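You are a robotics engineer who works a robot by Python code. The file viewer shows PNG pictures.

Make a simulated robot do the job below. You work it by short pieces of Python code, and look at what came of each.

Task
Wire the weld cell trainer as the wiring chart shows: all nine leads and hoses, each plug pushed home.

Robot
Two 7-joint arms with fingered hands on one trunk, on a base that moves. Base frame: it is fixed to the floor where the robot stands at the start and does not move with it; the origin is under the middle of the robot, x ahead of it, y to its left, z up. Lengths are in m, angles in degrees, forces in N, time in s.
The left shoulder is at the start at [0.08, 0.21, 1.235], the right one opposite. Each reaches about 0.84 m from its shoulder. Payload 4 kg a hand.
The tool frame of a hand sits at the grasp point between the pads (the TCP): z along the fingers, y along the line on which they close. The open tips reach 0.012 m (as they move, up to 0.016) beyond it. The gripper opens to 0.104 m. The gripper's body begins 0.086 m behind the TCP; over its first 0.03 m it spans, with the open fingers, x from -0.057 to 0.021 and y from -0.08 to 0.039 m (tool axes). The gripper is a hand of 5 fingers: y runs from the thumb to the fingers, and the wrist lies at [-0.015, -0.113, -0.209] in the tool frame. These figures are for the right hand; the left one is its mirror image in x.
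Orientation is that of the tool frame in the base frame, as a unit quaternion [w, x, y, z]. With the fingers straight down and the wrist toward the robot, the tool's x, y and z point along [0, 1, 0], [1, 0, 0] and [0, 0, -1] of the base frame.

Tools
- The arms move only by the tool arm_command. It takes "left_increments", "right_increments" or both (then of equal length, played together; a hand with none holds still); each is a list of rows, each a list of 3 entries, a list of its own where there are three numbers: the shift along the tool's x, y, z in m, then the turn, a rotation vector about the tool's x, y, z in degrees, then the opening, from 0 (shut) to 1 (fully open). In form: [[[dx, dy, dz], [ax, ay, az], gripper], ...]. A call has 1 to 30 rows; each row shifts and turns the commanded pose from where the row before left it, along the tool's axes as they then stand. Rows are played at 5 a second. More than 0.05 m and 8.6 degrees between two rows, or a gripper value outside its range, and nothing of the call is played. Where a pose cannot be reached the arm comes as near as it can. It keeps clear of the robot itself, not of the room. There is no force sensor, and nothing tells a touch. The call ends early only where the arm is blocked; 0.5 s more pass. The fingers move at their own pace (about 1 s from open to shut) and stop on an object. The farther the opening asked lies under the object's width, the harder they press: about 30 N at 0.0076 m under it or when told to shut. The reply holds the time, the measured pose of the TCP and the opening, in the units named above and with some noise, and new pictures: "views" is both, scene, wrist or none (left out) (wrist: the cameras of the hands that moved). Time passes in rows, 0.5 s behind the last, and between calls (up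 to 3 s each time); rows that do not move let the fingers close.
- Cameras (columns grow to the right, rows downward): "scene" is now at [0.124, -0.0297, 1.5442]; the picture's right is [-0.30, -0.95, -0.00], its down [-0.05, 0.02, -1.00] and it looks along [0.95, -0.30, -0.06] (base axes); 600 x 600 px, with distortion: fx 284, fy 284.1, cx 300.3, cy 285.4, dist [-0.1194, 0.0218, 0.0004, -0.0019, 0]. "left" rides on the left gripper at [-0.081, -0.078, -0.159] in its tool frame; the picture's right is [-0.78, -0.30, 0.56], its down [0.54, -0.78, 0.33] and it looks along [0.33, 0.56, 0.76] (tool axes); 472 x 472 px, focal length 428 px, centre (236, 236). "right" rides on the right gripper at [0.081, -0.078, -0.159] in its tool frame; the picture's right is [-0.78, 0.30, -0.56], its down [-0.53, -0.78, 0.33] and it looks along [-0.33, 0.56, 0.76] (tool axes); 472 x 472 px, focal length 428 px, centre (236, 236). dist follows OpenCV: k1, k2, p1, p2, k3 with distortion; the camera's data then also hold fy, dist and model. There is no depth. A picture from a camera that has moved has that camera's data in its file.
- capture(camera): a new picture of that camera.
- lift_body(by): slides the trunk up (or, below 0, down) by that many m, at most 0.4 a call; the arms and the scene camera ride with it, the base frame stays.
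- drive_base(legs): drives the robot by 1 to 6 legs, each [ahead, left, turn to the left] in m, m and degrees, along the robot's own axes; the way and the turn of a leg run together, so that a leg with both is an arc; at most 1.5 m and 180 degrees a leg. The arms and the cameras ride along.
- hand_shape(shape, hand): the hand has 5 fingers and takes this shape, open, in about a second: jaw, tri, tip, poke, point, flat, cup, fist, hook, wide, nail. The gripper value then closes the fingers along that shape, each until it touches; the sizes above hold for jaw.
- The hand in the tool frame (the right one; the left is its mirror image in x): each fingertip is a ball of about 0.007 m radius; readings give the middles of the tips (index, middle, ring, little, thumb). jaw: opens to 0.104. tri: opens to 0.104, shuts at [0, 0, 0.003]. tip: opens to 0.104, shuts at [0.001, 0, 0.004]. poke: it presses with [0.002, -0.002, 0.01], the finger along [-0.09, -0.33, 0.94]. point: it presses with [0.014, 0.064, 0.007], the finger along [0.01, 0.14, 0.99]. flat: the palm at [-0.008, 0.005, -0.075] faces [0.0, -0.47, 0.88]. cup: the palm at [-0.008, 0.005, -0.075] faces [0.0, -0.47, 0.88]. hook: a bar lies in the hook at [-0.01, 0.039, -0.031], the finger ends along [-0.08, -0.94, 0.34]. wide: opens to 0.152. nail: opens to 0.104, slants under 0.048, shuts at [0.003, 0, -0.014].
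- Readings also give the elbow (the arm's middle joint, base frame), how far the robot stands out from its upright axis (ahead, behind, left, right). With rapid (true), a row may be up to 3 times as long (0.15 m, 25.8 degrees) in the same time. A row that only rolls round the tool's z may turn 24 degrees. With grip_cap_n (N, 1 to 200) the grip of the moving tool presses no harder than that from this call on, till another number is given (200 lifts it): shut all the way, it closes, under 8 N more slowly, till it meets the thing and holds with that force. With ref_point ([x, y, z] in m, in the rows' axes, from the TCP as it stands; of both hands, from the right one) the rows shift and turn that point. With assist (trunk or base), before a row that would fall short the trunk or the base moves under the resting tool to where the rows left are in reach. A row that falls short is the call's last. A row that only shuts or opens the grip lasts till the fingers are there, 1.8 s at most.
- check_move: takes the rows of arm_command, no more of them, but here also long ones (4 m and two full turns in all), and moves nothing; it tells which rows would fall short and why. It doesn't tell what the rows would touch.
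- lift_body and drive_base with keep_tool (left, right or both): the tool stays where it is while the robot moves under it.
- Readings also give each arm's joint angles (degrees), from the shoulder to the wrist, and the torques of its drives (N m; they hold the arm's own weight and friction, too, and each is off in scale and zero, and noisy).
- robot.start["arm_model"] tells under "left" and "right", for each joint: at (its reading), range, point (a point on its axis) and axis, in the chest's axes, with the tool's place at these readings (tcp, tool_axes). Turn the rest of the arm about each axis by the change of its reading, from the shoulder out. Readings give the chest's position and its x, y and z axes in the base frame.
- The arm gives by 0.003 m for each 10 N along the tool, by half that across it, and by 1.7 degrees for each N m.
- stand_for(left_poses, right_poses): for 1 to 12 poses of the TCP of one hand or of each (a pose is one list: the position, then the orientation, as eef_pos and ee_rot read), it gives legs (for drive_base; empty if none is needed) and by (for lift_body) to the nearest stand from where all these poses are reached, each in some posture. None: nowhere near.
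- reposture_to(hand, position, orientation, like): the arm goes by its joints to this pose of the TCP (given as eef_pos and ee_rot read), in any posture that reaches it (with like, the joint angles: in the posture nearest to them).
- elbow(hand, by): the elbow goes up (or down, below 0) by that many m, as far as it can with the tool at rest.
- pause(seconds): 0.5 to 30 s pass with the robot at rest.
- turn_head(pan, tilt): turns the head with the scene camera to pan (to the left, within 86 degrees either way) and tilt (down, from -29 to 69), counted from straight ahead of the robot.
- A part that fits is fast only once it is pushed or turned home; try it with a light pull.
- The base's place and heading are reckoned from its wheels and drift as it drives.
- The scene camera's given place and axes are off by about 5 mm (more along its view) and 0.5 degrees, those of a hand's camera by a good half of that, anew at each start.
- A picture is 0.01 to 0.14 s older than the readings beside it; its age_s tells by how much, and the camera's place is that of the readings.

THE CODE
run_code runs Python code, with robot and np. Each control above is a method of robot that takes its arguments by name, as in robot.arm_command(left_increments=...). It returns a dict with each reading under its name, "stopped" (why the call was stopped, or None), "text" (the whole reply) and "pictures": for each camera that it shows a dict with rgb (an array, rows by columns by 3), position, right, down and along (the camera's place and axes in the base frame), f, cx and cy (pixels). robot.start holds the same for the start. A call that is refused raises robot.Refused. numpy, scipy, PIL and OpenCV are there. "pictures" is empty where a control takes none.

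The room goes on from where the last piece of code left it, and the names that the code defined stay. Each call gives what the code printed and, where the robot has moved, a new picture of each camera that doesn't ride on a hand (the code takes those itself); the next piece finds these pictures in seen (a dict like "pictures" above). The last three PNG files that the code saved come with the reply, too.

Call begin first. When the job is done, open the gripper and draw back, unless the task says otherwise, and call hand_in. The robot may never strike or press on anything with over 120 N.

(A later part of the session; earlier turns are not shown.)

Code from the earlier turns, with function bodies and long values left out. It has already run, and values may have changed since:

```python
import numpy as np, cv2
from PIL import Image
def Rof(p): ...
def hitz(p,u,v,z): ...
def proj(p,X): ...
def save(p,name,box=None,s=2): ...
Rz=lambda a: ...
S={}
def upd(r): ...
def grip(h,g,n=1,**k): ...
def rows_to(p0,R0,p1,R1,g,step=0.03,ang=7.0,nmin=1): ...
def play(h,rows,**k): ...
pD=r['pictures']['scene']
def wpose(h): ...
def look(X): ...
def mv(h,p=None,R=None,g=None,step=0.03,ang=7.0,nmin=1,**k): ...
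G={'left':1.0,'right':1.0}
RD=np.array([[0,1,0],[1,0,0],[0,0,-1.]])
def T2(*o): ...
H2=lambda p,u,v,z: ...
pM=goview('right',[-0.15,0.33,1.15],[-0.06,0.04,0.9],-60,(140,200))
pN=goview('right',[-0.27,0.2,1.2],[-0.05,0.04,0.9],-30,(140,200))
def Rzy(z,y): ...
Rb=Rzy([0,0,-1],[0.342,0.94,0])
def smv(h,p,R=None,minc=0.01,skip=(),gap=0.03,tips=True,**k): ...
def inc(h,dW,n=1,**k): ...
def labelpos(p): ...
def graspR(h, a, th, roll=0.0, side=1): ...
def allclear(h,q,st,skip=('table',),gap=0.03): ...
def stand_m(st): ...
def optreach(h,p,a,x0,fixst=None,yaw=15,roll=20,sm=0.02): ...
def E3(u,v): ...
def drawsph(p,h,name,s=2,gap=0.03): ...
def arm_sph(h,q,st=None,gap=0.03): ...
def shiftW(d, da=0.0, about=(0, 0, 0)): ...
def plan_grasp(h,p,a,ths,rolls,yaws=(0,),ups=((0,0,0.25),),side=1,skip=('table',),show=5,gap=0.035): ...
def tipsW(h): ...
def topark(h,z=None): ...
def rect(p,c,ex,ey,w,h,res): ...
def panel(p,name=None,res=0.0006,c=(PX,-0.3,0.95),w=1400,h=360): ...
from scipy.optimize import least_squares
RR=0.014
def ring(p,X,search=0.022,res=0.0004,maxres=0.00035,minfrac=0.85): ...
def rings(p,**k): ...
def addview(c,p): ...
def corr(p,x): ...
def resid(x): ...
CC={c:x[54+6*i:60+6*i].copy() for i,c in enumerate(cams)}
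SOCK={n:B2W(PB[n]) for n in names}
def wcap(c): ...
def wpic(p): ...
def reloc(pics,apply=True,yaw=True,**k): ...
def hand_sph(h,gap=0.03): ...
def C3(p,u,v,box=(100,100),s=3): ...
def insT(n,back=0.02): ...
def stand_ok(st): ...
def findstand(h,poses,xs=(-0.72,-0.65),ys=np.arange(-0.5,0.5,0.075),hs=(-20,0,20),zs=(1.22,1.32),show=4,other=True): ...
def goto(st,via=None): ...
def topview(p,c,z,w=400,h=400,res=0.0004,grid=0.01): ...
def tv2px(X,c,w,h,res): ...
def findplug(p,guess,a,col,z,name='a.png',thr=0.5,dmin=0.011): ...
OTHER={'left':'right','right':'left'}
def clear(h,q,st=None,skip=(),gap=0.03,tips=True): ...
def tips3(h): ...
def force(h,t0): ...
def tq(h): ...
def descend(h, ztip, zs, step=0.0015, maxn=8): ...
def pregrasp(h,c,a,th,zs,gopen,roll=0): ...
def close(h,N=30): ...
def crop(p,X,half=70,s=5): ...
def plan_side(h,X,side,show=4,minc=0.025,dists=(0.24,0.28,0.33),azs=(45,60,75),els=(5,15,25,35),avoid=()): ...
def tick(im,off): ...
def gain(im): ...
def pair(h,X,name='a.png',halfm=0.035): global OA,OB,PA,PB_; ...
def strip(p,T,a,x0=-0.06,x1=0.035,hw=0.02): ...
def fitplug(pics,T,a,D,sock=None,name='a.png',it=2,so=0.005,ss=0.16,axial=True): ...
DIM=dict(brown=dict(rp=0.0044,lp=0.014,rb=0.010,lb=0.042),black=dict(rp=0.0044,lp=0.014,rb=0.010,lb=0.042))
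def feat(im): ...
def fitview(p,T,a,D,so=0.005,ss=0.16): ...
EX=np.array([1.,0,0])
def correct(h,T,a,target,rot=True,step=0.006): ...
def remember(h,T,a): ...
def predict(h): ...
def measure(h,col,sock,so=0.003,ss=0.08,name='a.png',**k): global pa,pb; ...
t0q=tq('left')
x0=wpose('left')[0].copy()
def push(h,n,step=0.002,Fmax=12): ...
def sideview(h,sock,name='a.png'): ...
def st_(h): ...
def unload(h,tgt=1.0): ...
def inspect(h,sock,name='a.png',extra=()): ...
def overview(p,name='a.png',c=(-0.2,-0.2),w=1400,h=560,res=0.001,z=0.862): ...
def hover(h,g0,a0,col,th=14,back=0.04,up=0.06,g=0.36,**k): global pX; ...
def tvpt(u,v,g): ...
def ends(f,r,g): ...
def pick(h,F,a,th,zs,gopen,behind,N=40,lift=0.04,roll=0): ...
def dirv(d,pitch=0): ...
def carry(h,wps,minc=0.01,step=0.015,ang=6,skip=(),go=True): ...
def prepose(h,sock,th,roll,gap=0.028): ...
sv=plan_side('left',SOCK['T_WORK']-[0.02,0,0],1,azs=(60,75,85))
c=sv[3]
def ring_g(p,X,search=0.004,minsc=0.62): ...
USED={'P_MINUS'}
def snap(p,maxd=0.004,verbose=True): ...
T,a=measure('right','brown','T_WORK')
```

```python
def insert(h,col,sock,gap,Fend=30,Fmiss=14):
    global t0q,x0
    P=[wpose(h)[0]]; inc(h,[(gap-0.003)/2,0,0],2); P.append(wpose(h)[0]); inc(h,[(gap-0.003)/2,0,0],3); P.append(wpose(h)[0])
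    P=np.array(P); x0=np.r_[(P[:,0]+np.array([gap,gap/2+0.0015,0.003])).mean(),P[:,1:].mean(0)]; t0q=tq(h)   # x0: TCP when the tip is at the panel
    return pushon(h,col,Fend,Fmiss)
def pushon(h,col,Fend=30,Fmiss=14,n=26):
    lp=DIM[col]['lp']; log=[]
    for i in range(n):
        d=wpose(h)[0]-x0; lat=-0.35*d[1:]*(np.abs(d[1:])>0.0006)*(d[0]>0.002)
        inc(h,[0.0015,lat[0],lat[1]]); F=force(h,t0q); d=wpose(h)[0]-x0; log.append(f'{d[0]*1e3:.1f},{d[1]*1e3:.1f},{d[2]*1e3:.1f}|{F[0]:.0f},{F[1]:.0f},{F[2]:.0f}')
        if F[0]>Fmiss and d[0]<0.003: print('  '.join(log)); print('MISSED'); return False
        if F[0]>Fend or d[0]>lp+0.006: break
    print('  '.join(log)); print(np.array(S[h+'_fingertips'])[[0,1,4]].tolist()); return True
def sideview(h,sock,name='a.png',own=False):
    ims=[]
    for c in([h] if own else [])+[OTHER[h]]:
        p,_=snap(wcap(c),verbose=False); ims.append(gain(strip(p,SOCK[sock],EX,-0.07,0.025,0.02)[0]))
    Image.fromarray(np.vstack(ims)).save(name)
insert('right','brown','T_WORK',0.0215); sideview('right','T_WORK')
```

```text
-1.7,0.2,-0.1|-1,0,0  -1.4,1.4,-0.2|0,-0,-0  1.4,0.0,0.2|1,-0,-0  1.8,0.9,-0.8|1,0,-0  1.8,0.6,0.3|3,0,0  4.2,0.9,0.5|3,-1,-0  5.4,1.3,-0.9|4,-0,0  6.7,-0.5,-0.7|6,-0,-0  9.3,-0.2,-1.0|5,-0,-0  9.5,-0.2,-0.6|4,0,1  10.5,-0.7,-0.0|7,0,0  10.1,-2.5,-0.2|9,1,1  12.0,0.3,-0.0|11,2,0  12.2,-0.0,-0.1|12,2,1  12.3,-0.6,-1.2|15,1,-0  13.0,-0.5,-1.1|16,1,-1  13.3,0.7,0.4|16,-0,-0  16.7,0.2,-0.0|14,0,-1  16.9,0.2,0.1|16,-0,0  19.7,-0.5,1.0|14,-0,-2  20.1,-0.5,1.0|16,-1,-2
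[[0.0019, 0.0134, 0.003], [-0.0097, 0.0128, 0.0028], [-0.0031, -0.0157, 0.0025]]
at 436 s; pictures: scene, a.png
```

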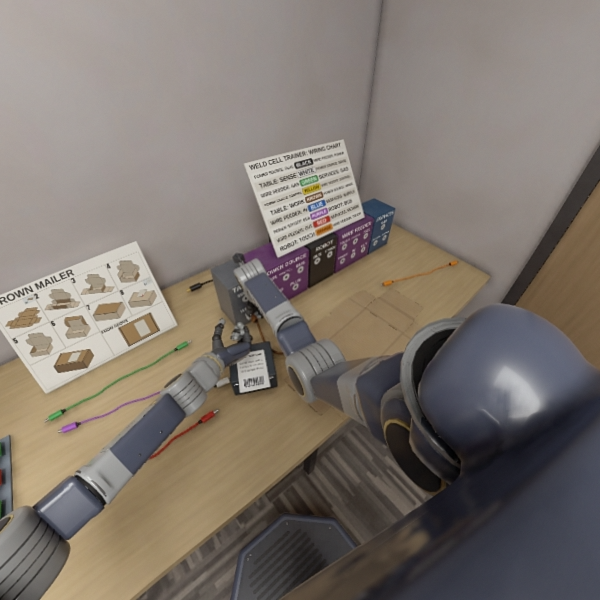

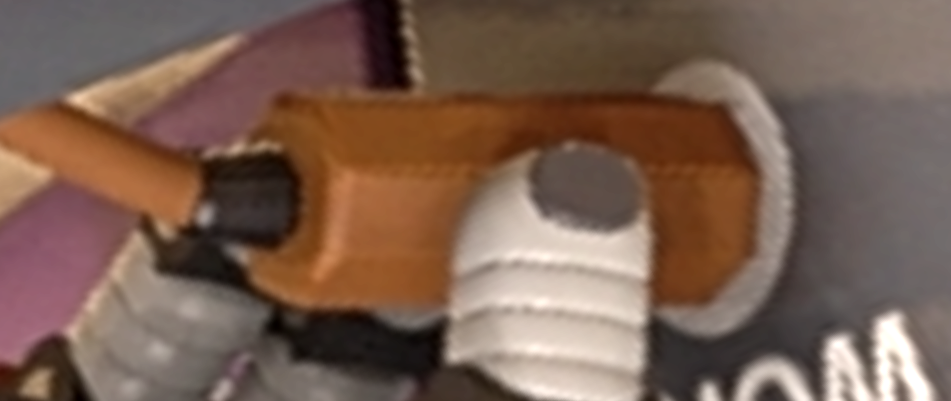

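```python
def release(h,sock,g=0.3,back=0.05,extra=True):
    unload(h); G[h]=g; grip(h,g); USED.add(sock)
    R=wpose(h)[1]; inc(h,-R[:,2]*0.03+[-0.005,0,0],4); inc(h,[-back,0,0.01],4)
    inspect(h,sock,extra=(OTHER[h],) if extra else ())
release('right','T_WORK')
```

```text
d [19.7 -0.5  1.1] F [10.2 -0.2 -0.4] plug dir [ 0.1 -0.1] thumb [-0.0031, -0.0157, 0.0025]
  d [18.7  0.2  1.5] F [ 5.7  0.7 -0. ] plug dir [-0.   0.1] thumb [-0.0032, -0.0162, 0.003]
  d [17.9  0.4  2.4] F [ 4.5 -0.7  0. ] plug dir [0.1 0.1] thumb [-0.0019, -0.016, 0.0032]
  d [15.7 -0.2  0.1] F [ 8.3 -0.6  0.3] plug dir [-0.3 -0.1] thumb [0.0001, -0.0159, 0.0032]
  d [15.6  0.1  0.6] F [ 3.8 -0.4  1.7] plug dir [-0.   0.2] thumb [0.0012, -0.0164, 0.0033]
  d [15.4  0.1  0.6] F [2.  0.  2.8] plug dir [-0.   0.2] thumb [0.0012, -0.0164, 0.0033]
snap right ['P_SENSE'] 1 [ 2.2  1.  -0.1] [ 0.   -0.02 -0.01] res px 0.02
snap left ['T_SENSE', 'P_SENSE', 'P_CTRL'] 1 [ 2.1  1.1 -0.3] [-0.09  0.02 -0.01] res px 0.56
at 444 s; pictures: scene, a.png
```

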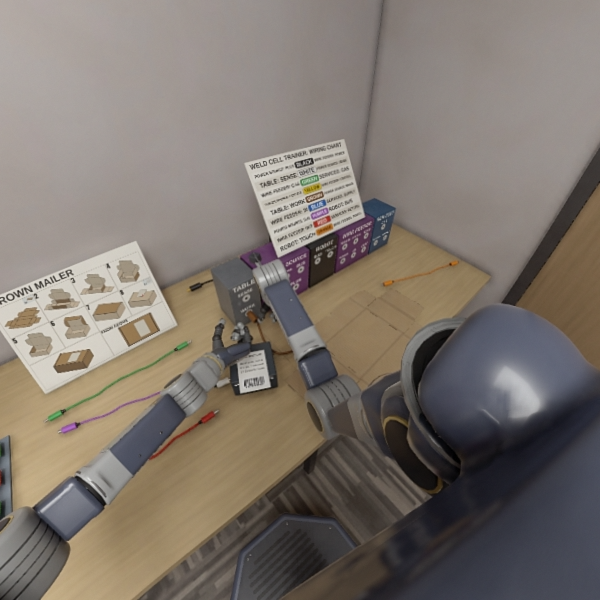

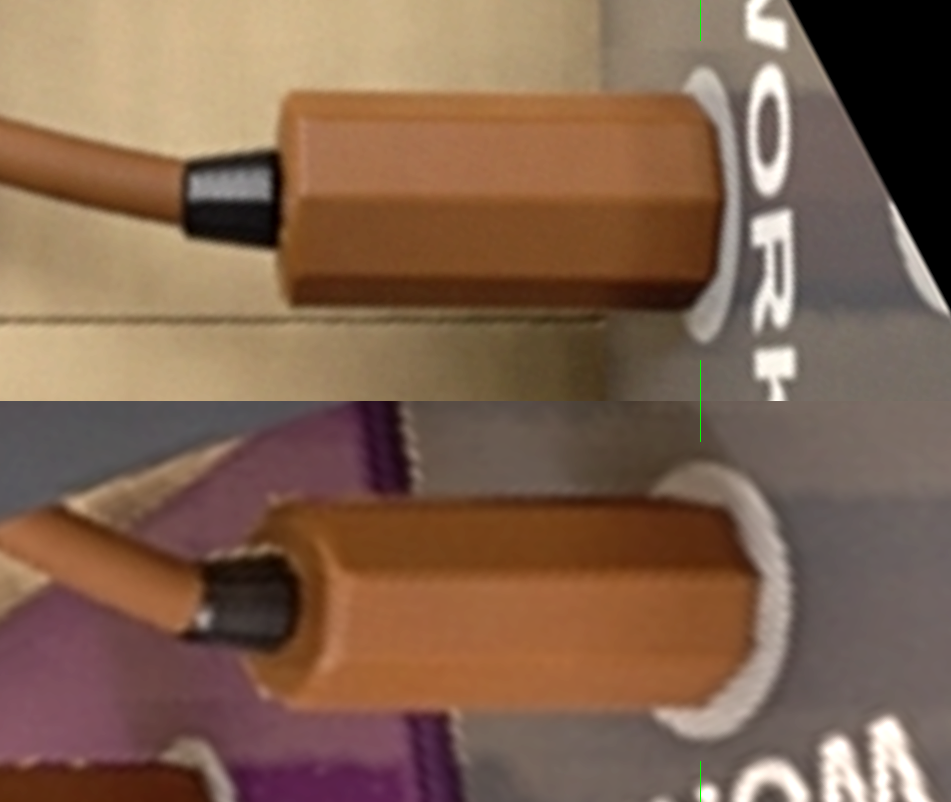

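```python
inc('right',[-0.03,0,0.12],5)
p_,R_=wpose('left'); smv('left',p_+[-0.02,0.1,0.08])
topark('left')
smv('right',[-0.15,0.0,1.1],Rb)
pY=wcap('right'); _=overview(pY,c=(-0.13,0.05),w=900,h=800,res=0.0005)
p=wcap('scene'); save(p,'b.png',(170,250,400,450),4)
```

```text
path left err 0.0 clear (0.056, 'blk', 6) margin 45 q [  26.   61. -102.   88.   14.  -11.  -77.]
path left err 0.0002 clear (0.136, 'blk', 6) margin 25 q [ 38.  35. -36. 105.  12. -90.  15.]
left [10.2, 29.9, 0.2, 105.6, 0.3, -92.2, -0.2] [-0.1154  0.6374  1.1095]
path right err 0.0 clear (0.106, 'trainer', 0) margin 1 q [  43.   54.  -18.   66.   57. -114.  -76.]
at 460 s; pictures: scene, a.png, b.png
```

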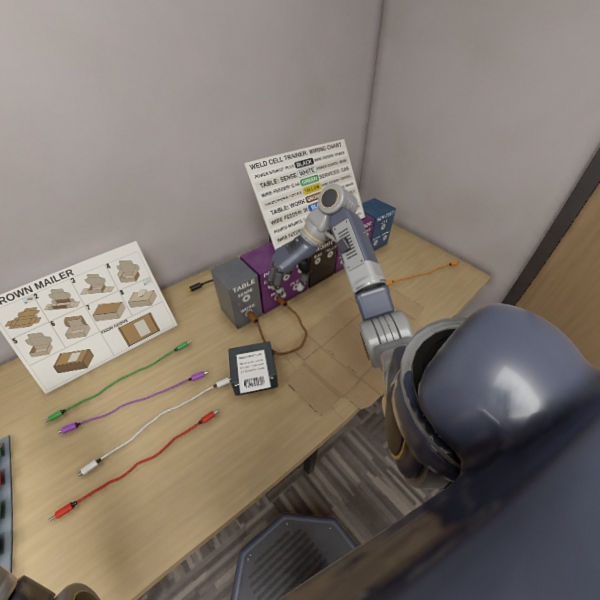

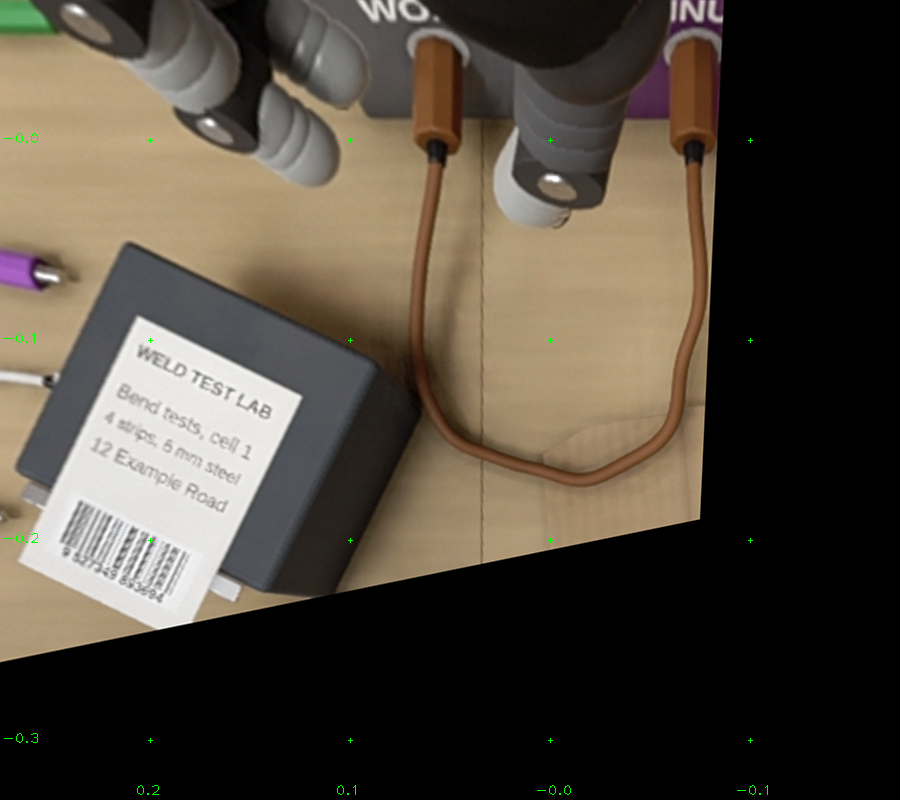

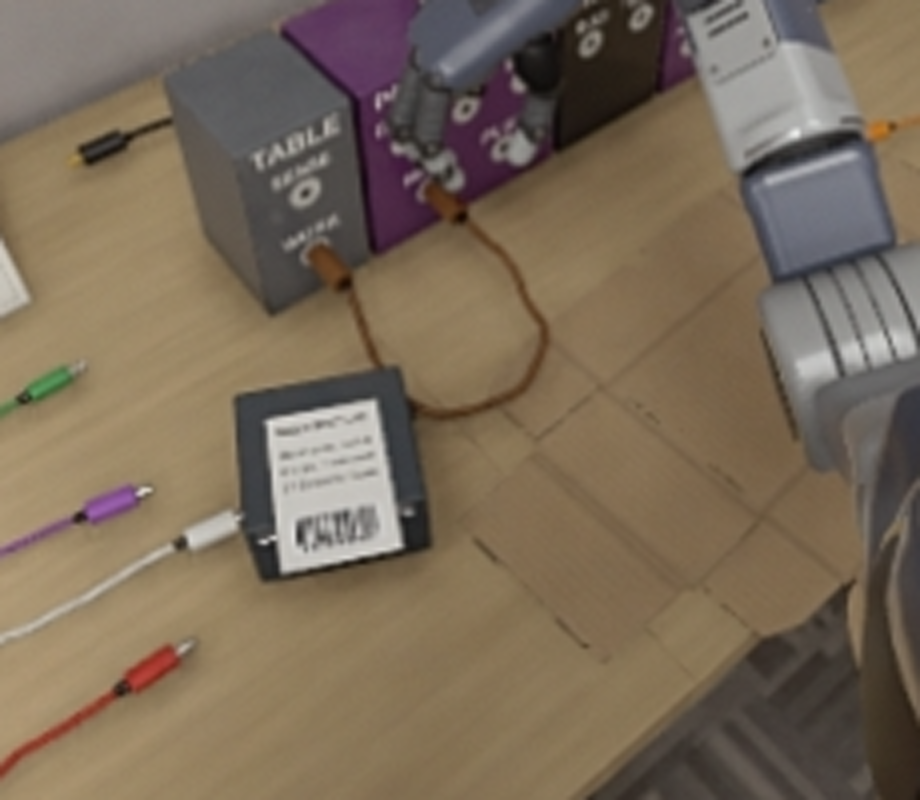

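```python
def regpic(p,search=0.03):
    o=rings(p,search=search)
    def mk(x):
        q=dict(p); R=Rz(x[2]); q['position']=R@p['position']+[x[0],x[1],x[3]]
        for k in('right','down','along'): q[k]=R@p[k]
        return q
    f=lambda x:np.r_[((proj(mk(x),[SOCK[n] for n in o])-np.array([o[n][0] for n in o]))/0.3).ravel(),x[3]/0.001,x[2]/0.03]
    s=least_squares(f,np.zeros(4),x_scale=0.001,loss='soft_l1'); print('reg',len(o),s.x,np.abs(s.fun[:-2]).max()*0.3); return mk(s.x)
def preshift(p,X,uv):
    # move the camera in the plane so that socket X shows at pixel uv
    Q=hitz(p,uv[0],uv[1],X[2]); q=dict(p); q['position']=p['position']+(X-Q); return q
oD=regpic(preshift(wpic(pD),SOCK['R_BUS'],(752/2,178/2)))
oM=regpic(preshift(corr(pM,CC['right']),SOCK['P_SENSE'],(445/2,208/2)),0.01); oN=regpic(preshift(corr(pN,CC['right']),SOCK['P_SENSE'],(465/2,213/2)),0.01)
BX0={}
for n,a_,b_ in [('fl',(205,275),(185,287)),('fr',(402,367),(431,374)),('nl',(216,522),(128,492)),('lab_fl',(255,341),(224,341)),('lab_nl',(275,623),(168,586)),('lab_nr',(414,639),(375,633))]:
    BX0[n],e=T2((oM,*a_),(oN,*b_)); print(n,BX0[n],e)
print('card',H2(oN,302,767,.853),H2(oN,430,600,.853),H2(oN,462,700,.853))
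topark('right')
im0=overview(oD,None,c=(-0.36,-0.2),w=800,h=700,z=0.853)
p=goto([-0.85,-0.2,0,1.42],via=[-0.85,0.36,0]); p=look([-0.35,-0.2,0.86]); p=regpic(p,0.005)
im1=overview(p,None,c=(-0.36,-0.2),w=800,h=700,z=0.853); Image.fromarray(np.hstack([im0,im1])).save('a.png')
```

```text
reg 17 [-0.0122 -0.0008  0.0285  0.0014] 0.1355119590990057
reg 6 [-0.0005  0.0003 -0.0125  0.0005] 0.1431603701643951
reg 10 [-0.0017  0.0012 -0.0116  0.0015] 0.1694374276755184
fl [-0.0072  0.0822  0.9217] 0.6
fr [-0.0493 -0.0267  0.924 ] 0.4
nl [-0.1043  0.1201  0.9203] 0.7
lab_fl [-0.0372  0.0724  0.9249] 0.1
lab_nl [-0.1441  0.1145  0.9247] 0.4
lab_nr [-0.1718  0.0434  0.9243] 0.3
card [-0.2002  0.0532  0.853 ] [-0.1362 -0.0334  0.853 ] [-0.1882 -0.0326  0.853 ]
path right err 0.0 clear (0.124, 'trainer', 0) margin 6 q [ 30.  32. -26. 105.   9. -91.  11.]
right [10.4, 29.5, -0.5, 105.9, 0.1, -92.2, 0.2] [-0.1182  0.0852  1.1084]
base [-0.8561 -0.1964  0.0976]
reloc n 13 d [-0.1  5.3 -0.2] yaw 0.26 rms px 0.05
base [-0.8556 -0.1979 -0.1618] 0.255
reg 13 [-0.0027  0.0005  0.0005  0.0006] 0.15350474708111508
at 474 s; pictures: scene, a.png
```

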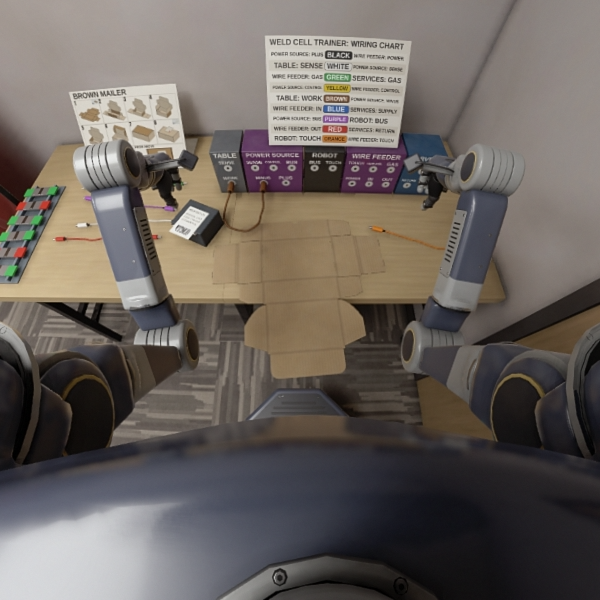

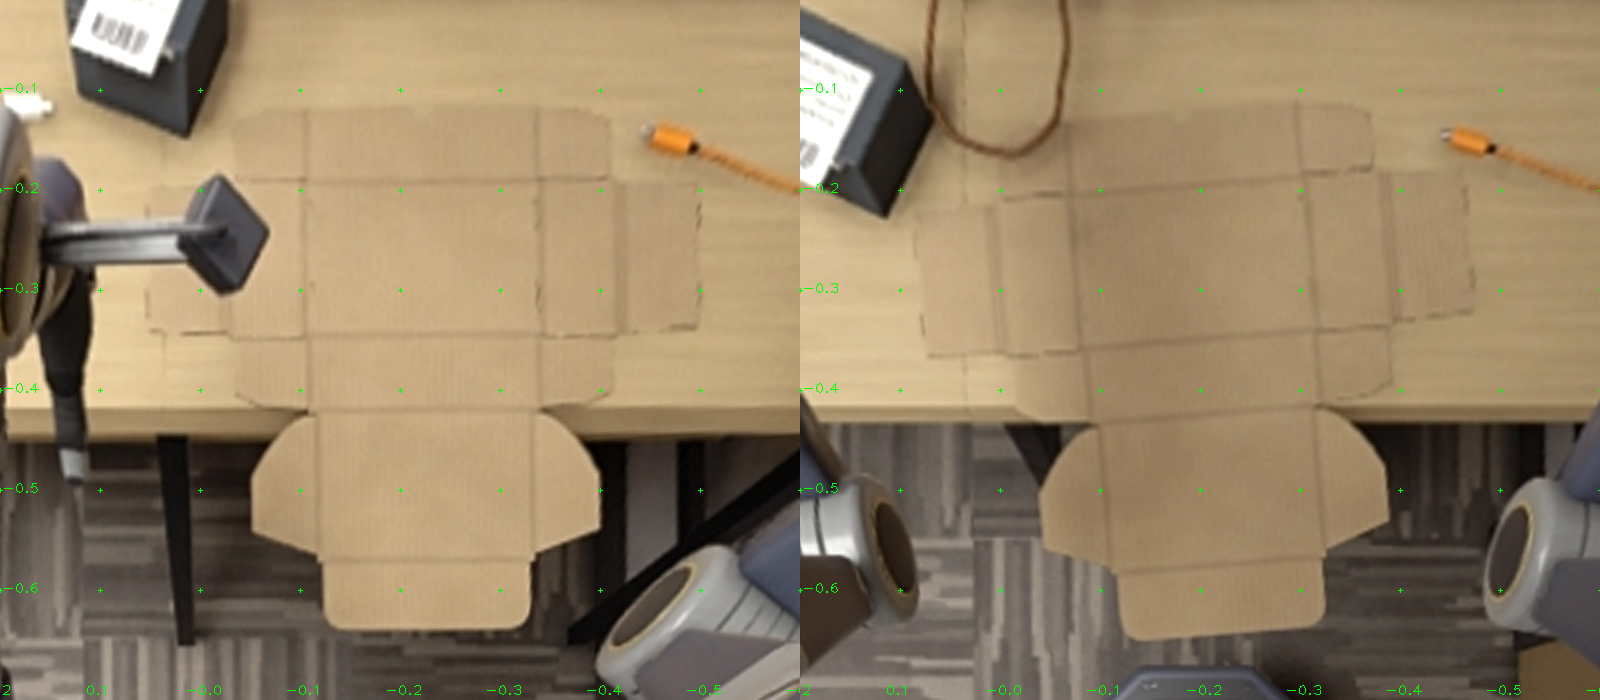

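```python
p=goto([-0.74,-0.05,0,1.36])
R_=Rz(np.radians(4.5))@RD
smv('right',[-0.273,-0.194,0.90],R_,g=1.0); mv('right',[-0.273,-0.194,0.869],R_,step=0.008)
t0q=tq('right')
for i in range(8):
    inc('right',[0,0,-0.0015]); F=force('right',t0q); print(tips3('right')[:,2],F.round(1))
    if F[2]<-4: break
Rw=wpose('right')[1]; pw=wpose('right')[0]
play('right',rows_to(pw,Rw,pw+[0.007,-0.030,0],Rz(np.radians(-4.5))@Rw,1.0,0.004)); print(force('right',t0q))
inc('right',[0,0,0.012],3); inc('right',[0,0,0.1],4); topark('right')
p=look([-0.35,-0.2,0.86]); im1=overview(p,None,c=(-0.36,-0.2),w=800,h=700,z=0.853); Image.fromarray(np.hstack([im0,im1])).save('a.png')
```

```text
base [-0.7404 -0.0482  0.2382]
reloc n 10 d [-0.4 -0.5 -0.3] yaw 0.04 rms px 0.11
base [-0.74   -0.0473  0.1962] 0.106
path right err 0.0 clear (0.038, 'table', 1) margin 25 q [  0.  -0.  -8.  96.  -3. -59.   4.]
[0.8658 0.8642 0.8677] [-1.9 -0.8  1.9]
[0.8632 0.8616 0.8651] [-0.5 -0.3  0.2]
[0.8625 0.8609 0.8644] [-0.9 -0.8  0.3]
[0.8625 0.8609 0.8636] [-0.   0.1 -2.5]
[0.8626 0.8611 0.8635] [-0.4  0.3 -3.7]
[0.8624 0.8608 0.8627] [-0.  -0.3 -5.2]
[-2.5813 -2.7625 -4.929 ]
path right err 0.0 clear (0.126, 'table', 1) margin 23 q [ 10.  30.   1. 105.  -0. -92.  -0.]
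at 500 s; pictures: scene, a.png
```

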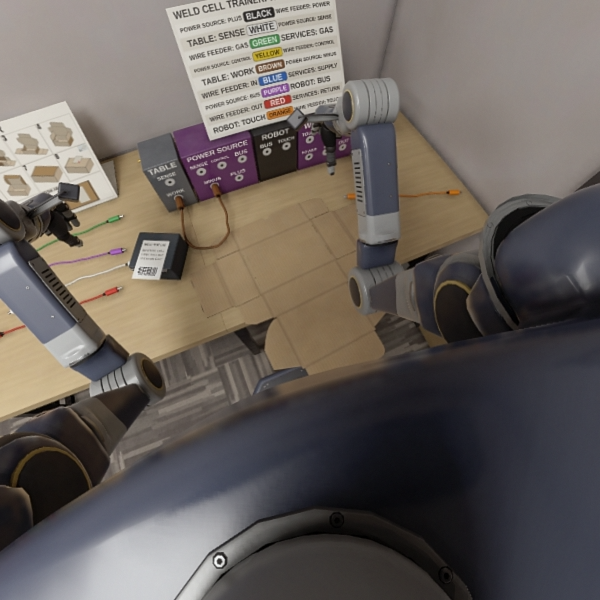

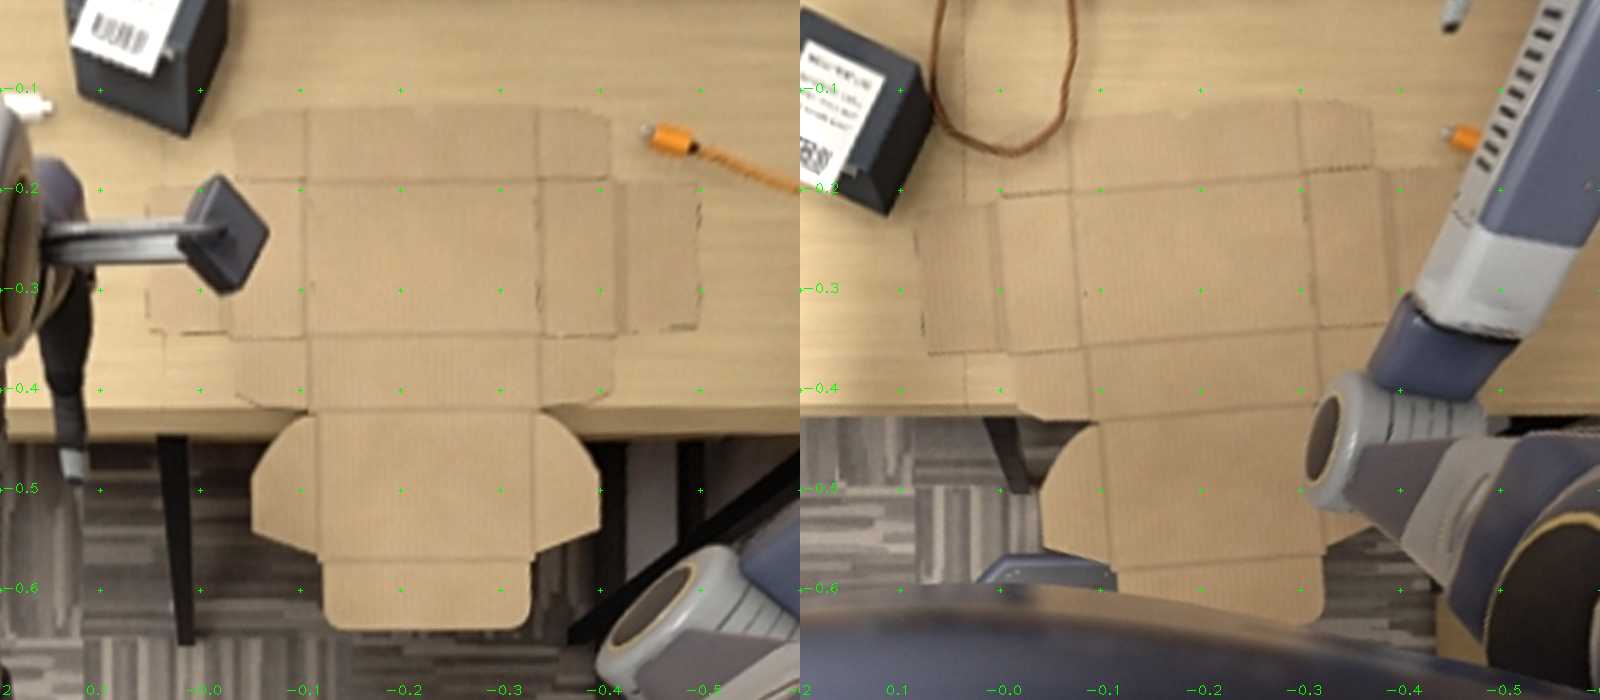

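```python
p=goto([-0.74,0.2,0,1.36])
upd(robot.hand_shape(shape='poke',hand='right')); print(S['right_fingertips']); G['right']=1.0
smv('right',[-0.285,0.102,0.97],RD); 
pY=wcap('right'); _=overview(pY,c=(-0.25,0.1),w=700,h=600,res=0.0005,z=0.853); print(S['right_fingertips'])
```

```text
base [-0.7394  0.1926  0.2962]
reloc n 8 d [ 1.3  0.7 -0.3] yaw 0.25 rms px 0.07
base [-0.7381  0.1956  0.0478] 0.123
[[0.002, 0.0066, 0.0044], [-0.0087, -0.0024, -0.0412], [-0.0254, -0.0065, -0.0513], [-0.0367, -0.0077, -0.0576], [0.0097, 0.0013, -0.0394]]
path right err 0.0 clear (0.047, 'blk', 1) margin 24 q [ -8.   4. -13. 106. -12. -75.  21.]
[[0.0014, 0.0003, 0.0029], [-0.0088, -0.0039, -0.0477], [-0.0256, -0.007, -0.0547], [-0.0366, -0.0083, -0.0613], [0.006, -0.0031, -0.0408]]
at 510 s; pictures: scene, a.png
```

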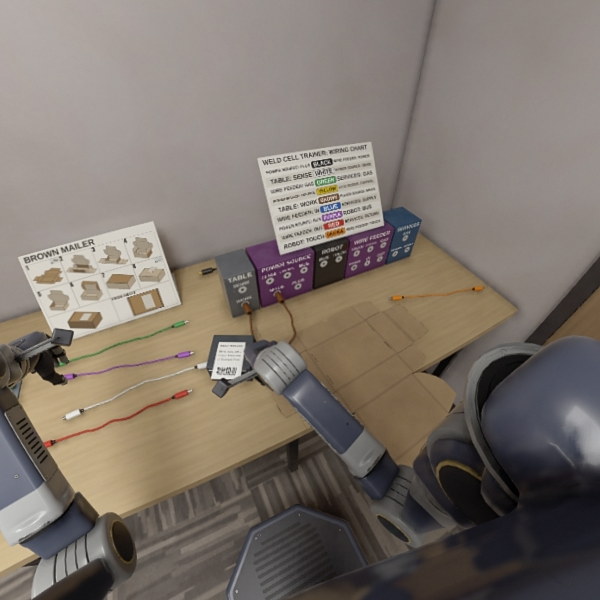

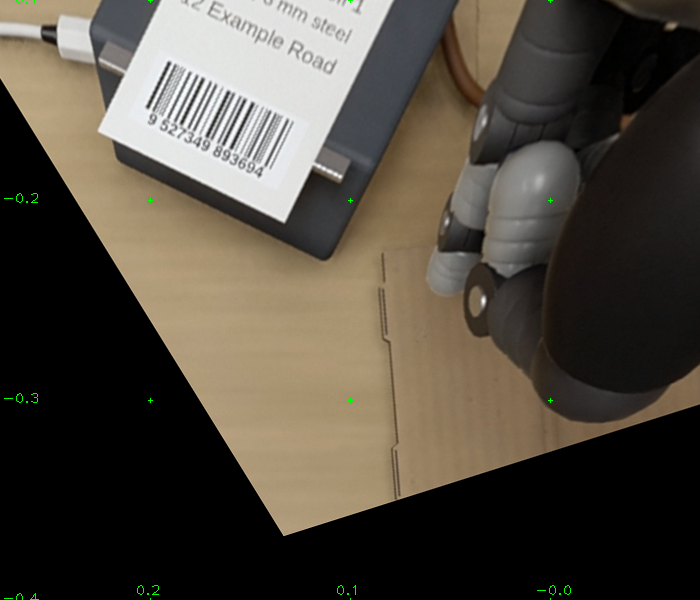

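```python
mv('right',[-0.288,0.093,0.866],RD,step=0.012)
t0q=tq('right')
for i in range(8):
    inc('right',[0,0,-0.0012]); F=force('right',t0q); z=tipsW('right')[0,2]; print(z.round(4),F.round(1))
    if F[2]<-2 or z<0.857: break
inc('right',[0,-0.037,0],10); print(force('right',t0q),tipsW('right')[0])
inc('right',[0,0.004,0.012],3); inc('right',[0,0,0.1],4); topark('right')
p=look([-0.3,-0.2,0.86]); im1=overview(p,None,c=(-0.36,-0.2),w=800,h=700,z=0.853); Image.fromarray(np.hstack([im0,im1])).save('a.png')
```

```text
0.8629 [ 1.2  0.4 -1.9]
0.861 [ 1.6  0.7 -2.3]
[ 0.0118  0.1744 -0.3877] [-0.2876  0.057   0.8626]
path right err 0.0 clear (0.076, 'blk', 0) margin 23 q [  8.  30.   2. 105.  -1. -92.  -1.]
at 522 s; pictures: scene, a.png
```

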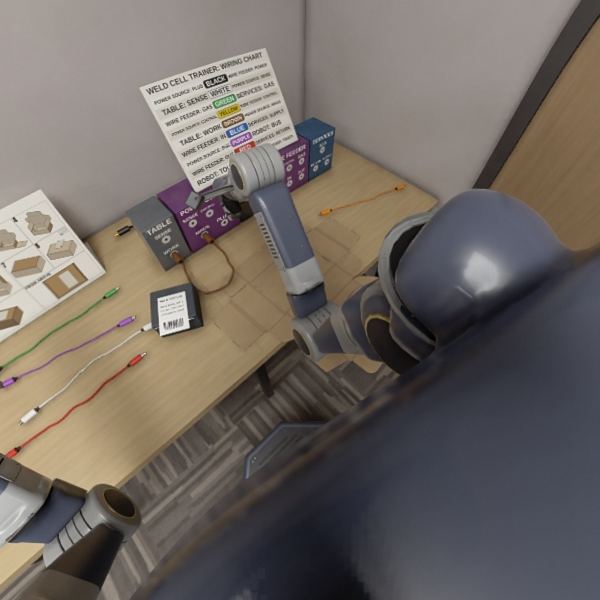

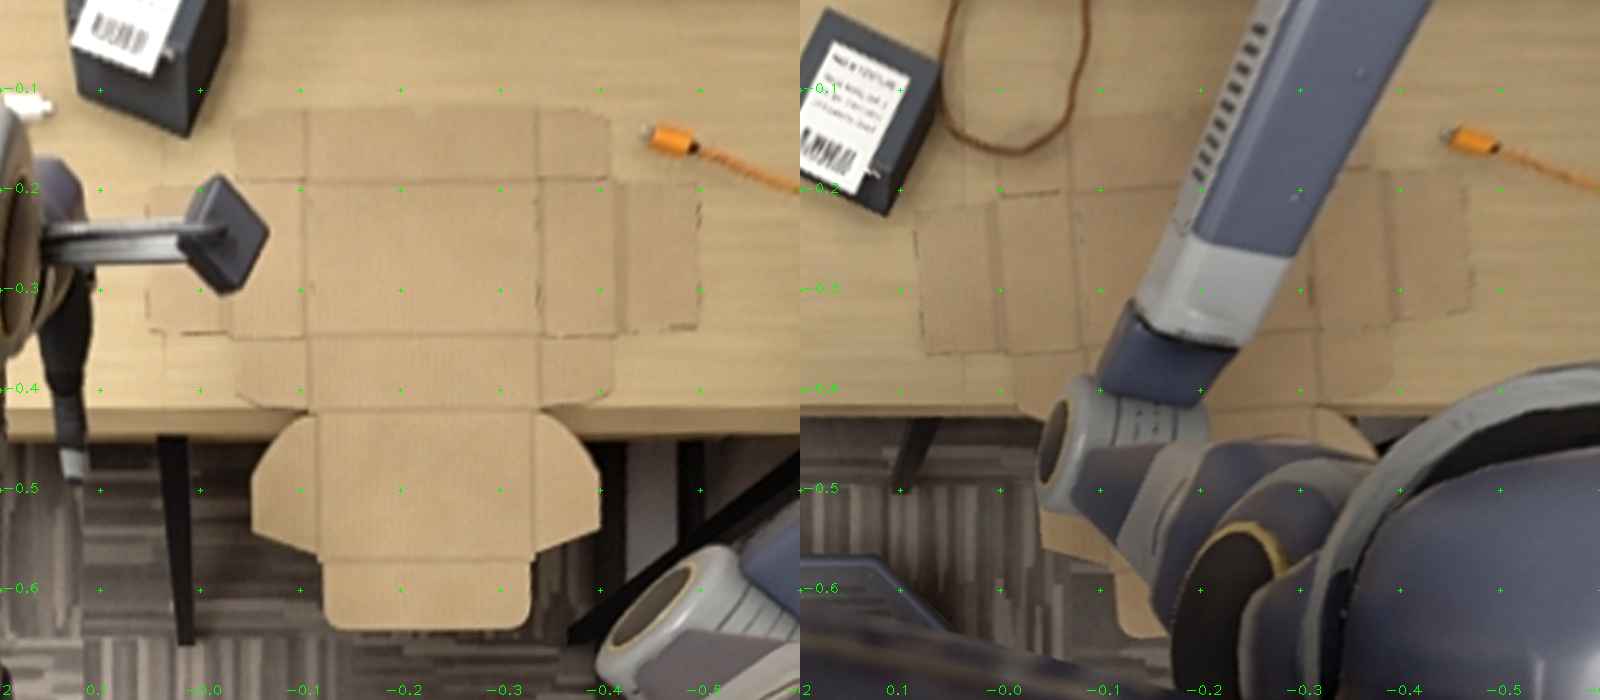

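```python
smv('right',[-0.288,0.093,0.95],RD); mv('right',[-0.288,0.093,0.866],RD,step=0.012)
inc('right',[0,0,-0.001]); t0q=tq('right')
for i in range(9):
    inc('right',[0,0,-0.0012]); F=force('right',t0q); z=tipsW('right')[0,2]; print(z.round(4),F.round(1))
    if (F[2]<-3 and z<0.8595) or F[2]<-6 or z<0.856: break
for i in range(4):
    inc('right',[0,-0.00925,0],3); print(force('right',t0q).round(1),tipsW('right')[0])
inc('right',[0,0.004,0.012],3); inc('right',[0,0,0.1],4); topark('right')
p=look([-0.3,-0.2,0.86]); im1=overview(p,None,c=(-0.36,-0.2),w=800,h=700,z=0.853); Image.fromarray(np.hstack([im0,im1])).save('a.png')
```

```text
path right err 0.0 clear (0.034, 'blk', 0) margin 24 q [ -9.   1. -10. 104. -12. -70.  19.]
0.8605 [ 0.8 -0.  -0.8]
0.8585 [ 0.9  0.2 -0.9]
0.8572 [ 1.  -0.  -1.1]
0.857 [-0.8  0.2 -0.6]
0.8564 [-0.9 -0.6 -2.3]
0.8566 [ 0.7  1.2 -7.4]
[-1.1 -2.8 -4.6] [-0.287   0.0887  0.8577]
[-0.9 -3.  -5.3] [-0.2865  0.0776  0.857 ]
[-0.7 -2.  -4.2] [-0.2863  0.0693  0.8577]
[ 0.  -2.3 -5.5] [-0.2831  0.0597  0.8579]
path right err 0.0 clear (0.069, 'blk', 0) margin 23 q [  7.  30.   4. 105.  -1. -92.  -1.]
at 540 s; pictures: scene, a.png
```

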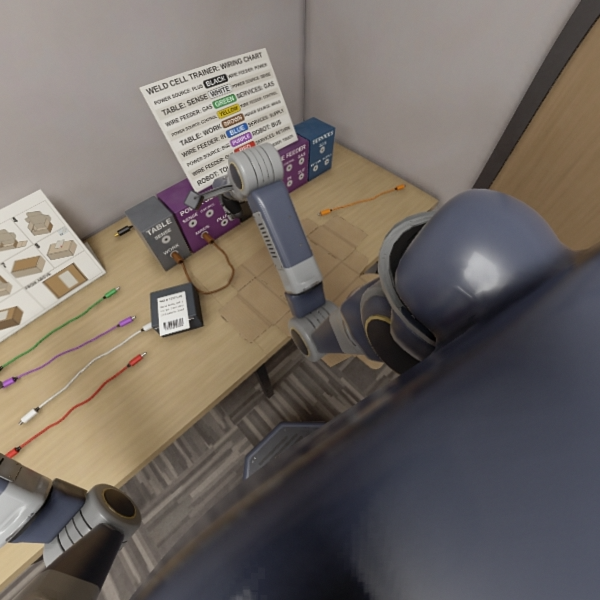

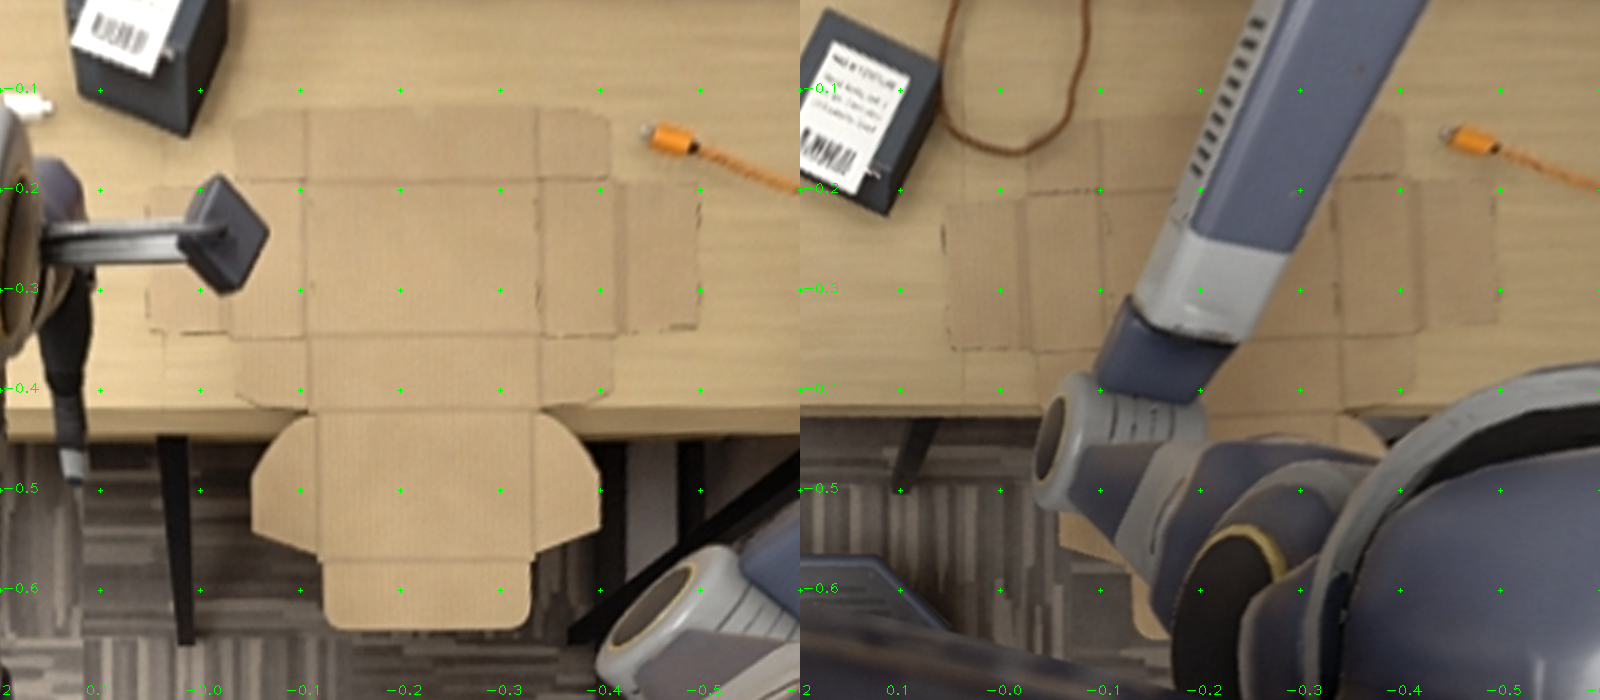

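```python
TZ=0.85; ZC=0.8525
def descend(h,ztip,zs,step=0.0013,maxn=9):
    t0=tq(h); log=[]
    for i in range(maxn):
        inc(h,[0,0,-step]); F=force(h,t0); z=tips3(h)[:,2].min(); log.append(f'{z:.4f}|{F[2]:.1f}')
        if (F[2]<-2.5 and z<zs+0.009) or F[2]<-5 or z<zs+0.0063: break
    print('descend',' '.join(log)); return F
p=goto([-0.66,0.36,0,1.36])
Rb2=Rz(np.radians(-4))@Rb
smv('right',[-0.15,0.12,1.06],Rb2)
upd(robot.hand_shape(shape='wide',hand='right')); G['right']=1.0; grip('right',1.0)
pY,_=snap(wcap('right')); _=overview(pY,c=(-0.16,0.12),w=800,h=800,res=0.0004,z=0.9235)
```

```text
base [-0.6602  0.3627  0.0478]
reloc n 13 d [-0.4  0.1 -0.3] yaw 0.06 rms px 0.1
base [-0.6591  0.3632 -0.1145] 0.147
path right err 0.0 clear (0.126, 'blk', 1) margin 5 q [  20.   38.    0.   80.   39. -110.  -69.]
snap right NONE
at 548 s; pictures: scene, a.png
```

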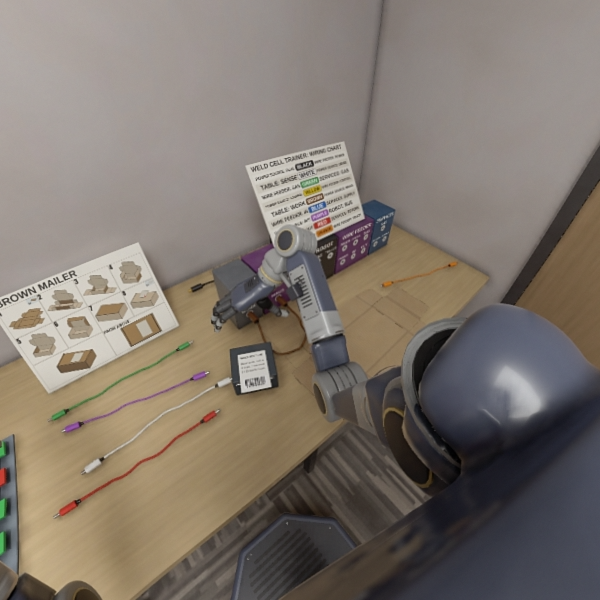

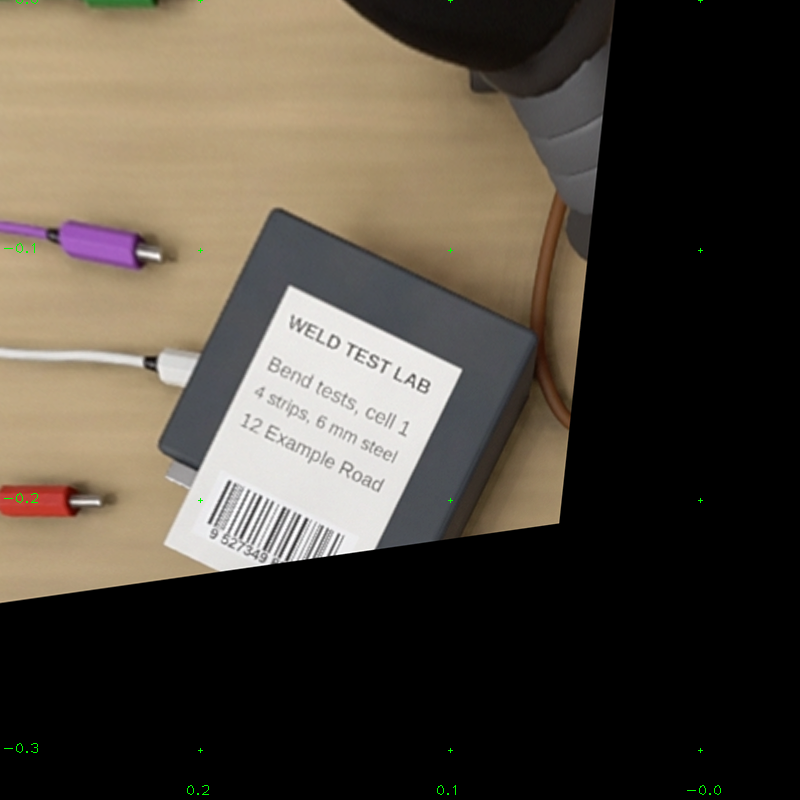

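```python
BOXORIG=(BX0['fr']+BX0['nl'])[:2]/2; print(BOXORIG)
wv=dirv(90-25.8); Rb2=Rzy([0,0,-1],wv); pb=np.array([-0.1556,0.1415,0.906])-wv*0.003-dirv(-25.8)*0.004
smv('right',pb+[0,0,0.05],Rb2,skip=('blk',)); t0q=tq('right'); mv('right',pb,Rb2,step=0.008); print(wpose('right')[0],force('right',t0q))
G['right']=0.3; grip('right',0.3,grip_cap_n=50); upd(robot.pause(seconds=1)); print(S['right_fingertips'],S['right_grip_width'],force('right',t0q))
save(wcap('right'),'a.png')
```

```text
[-0.0768  0.0467]
path right err 0.0 clear (0.094, 'table', 1) margin 8 q [ 18.  26.  -1.  76.  37. -95. -76.]
[-0.1597  0.1416  0.9063] [ 0.451   0.2054 -0.139 ]
[[0.0062, 0.0658, -0.0016], [-0.0119, 0.0658, 0.0009], [-0.0273, 0.0653, -0.0022], [-0.043, 0.0575, -0.0185], [-0.0002, -0.0695, -0.005]] 0.1229 [-3.8372 -7.4655 -6.6035]
at 553 s; pictures: scene, a.png
```

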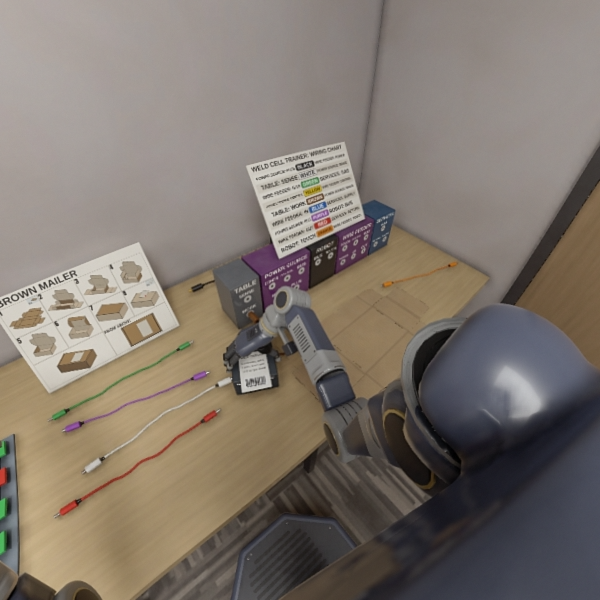

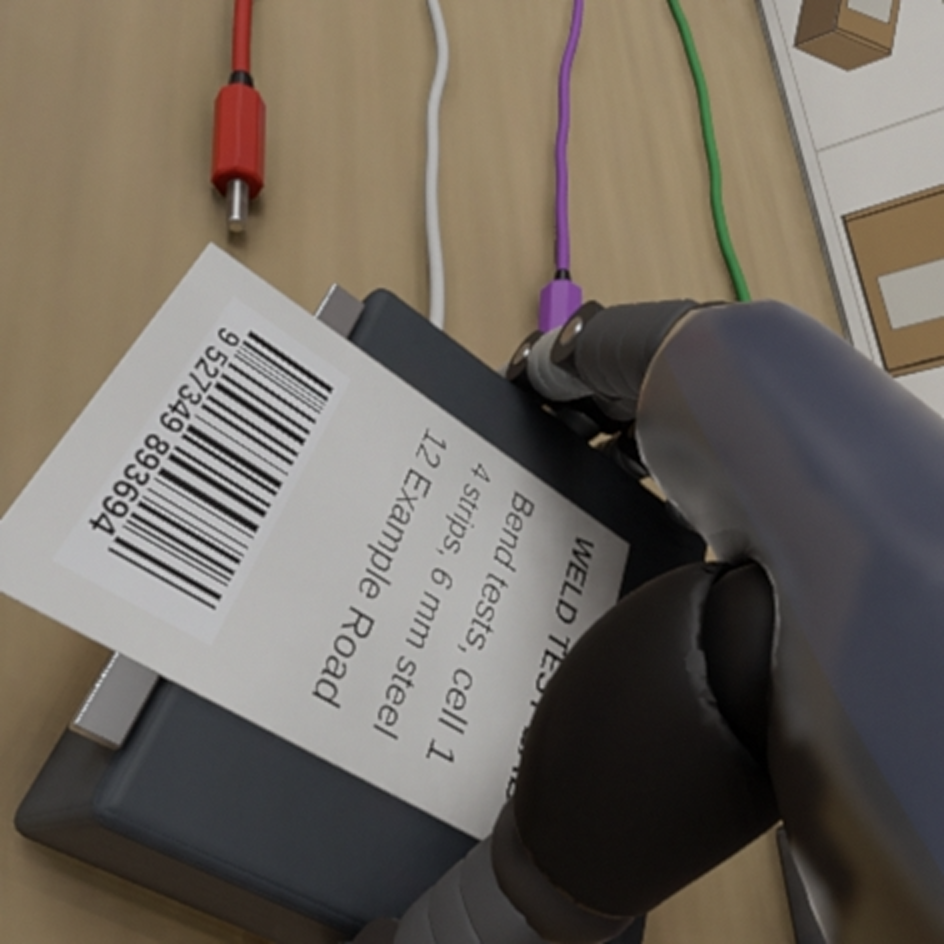

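```python
pstart=wpose('right')[0].copy()
inc('right',[0,0,0.009],3); print(force('right',t0q),wpose('right')[0])
inc('right',[0.024,-0.04,0],10); print(force('right',t0q),wpose('right')[0]-pstart,S['right_fingertips'])
save(wcap('right'),'a.png'); save(wcap('scene'),'b.png',(190,270,360,420),5)
```

```text
[-5.2758 -7.5501  5.8768] [-0.158   0.1456  0.9131]
[  4.4796 -13.0463   0.8736] [ 0.0191 -0.0379  0.0049] [[0.0068, 0.0673, -0.0019], [-0.0096, 0.0645, 0.0011], [-0.0264, 0.0631, -0.0005], [-0.0433, 0.0569, -0.0188], [0.01, -0.0656, -0.0024]]
at 557 s; pictures: scene, a.png, b.png
```

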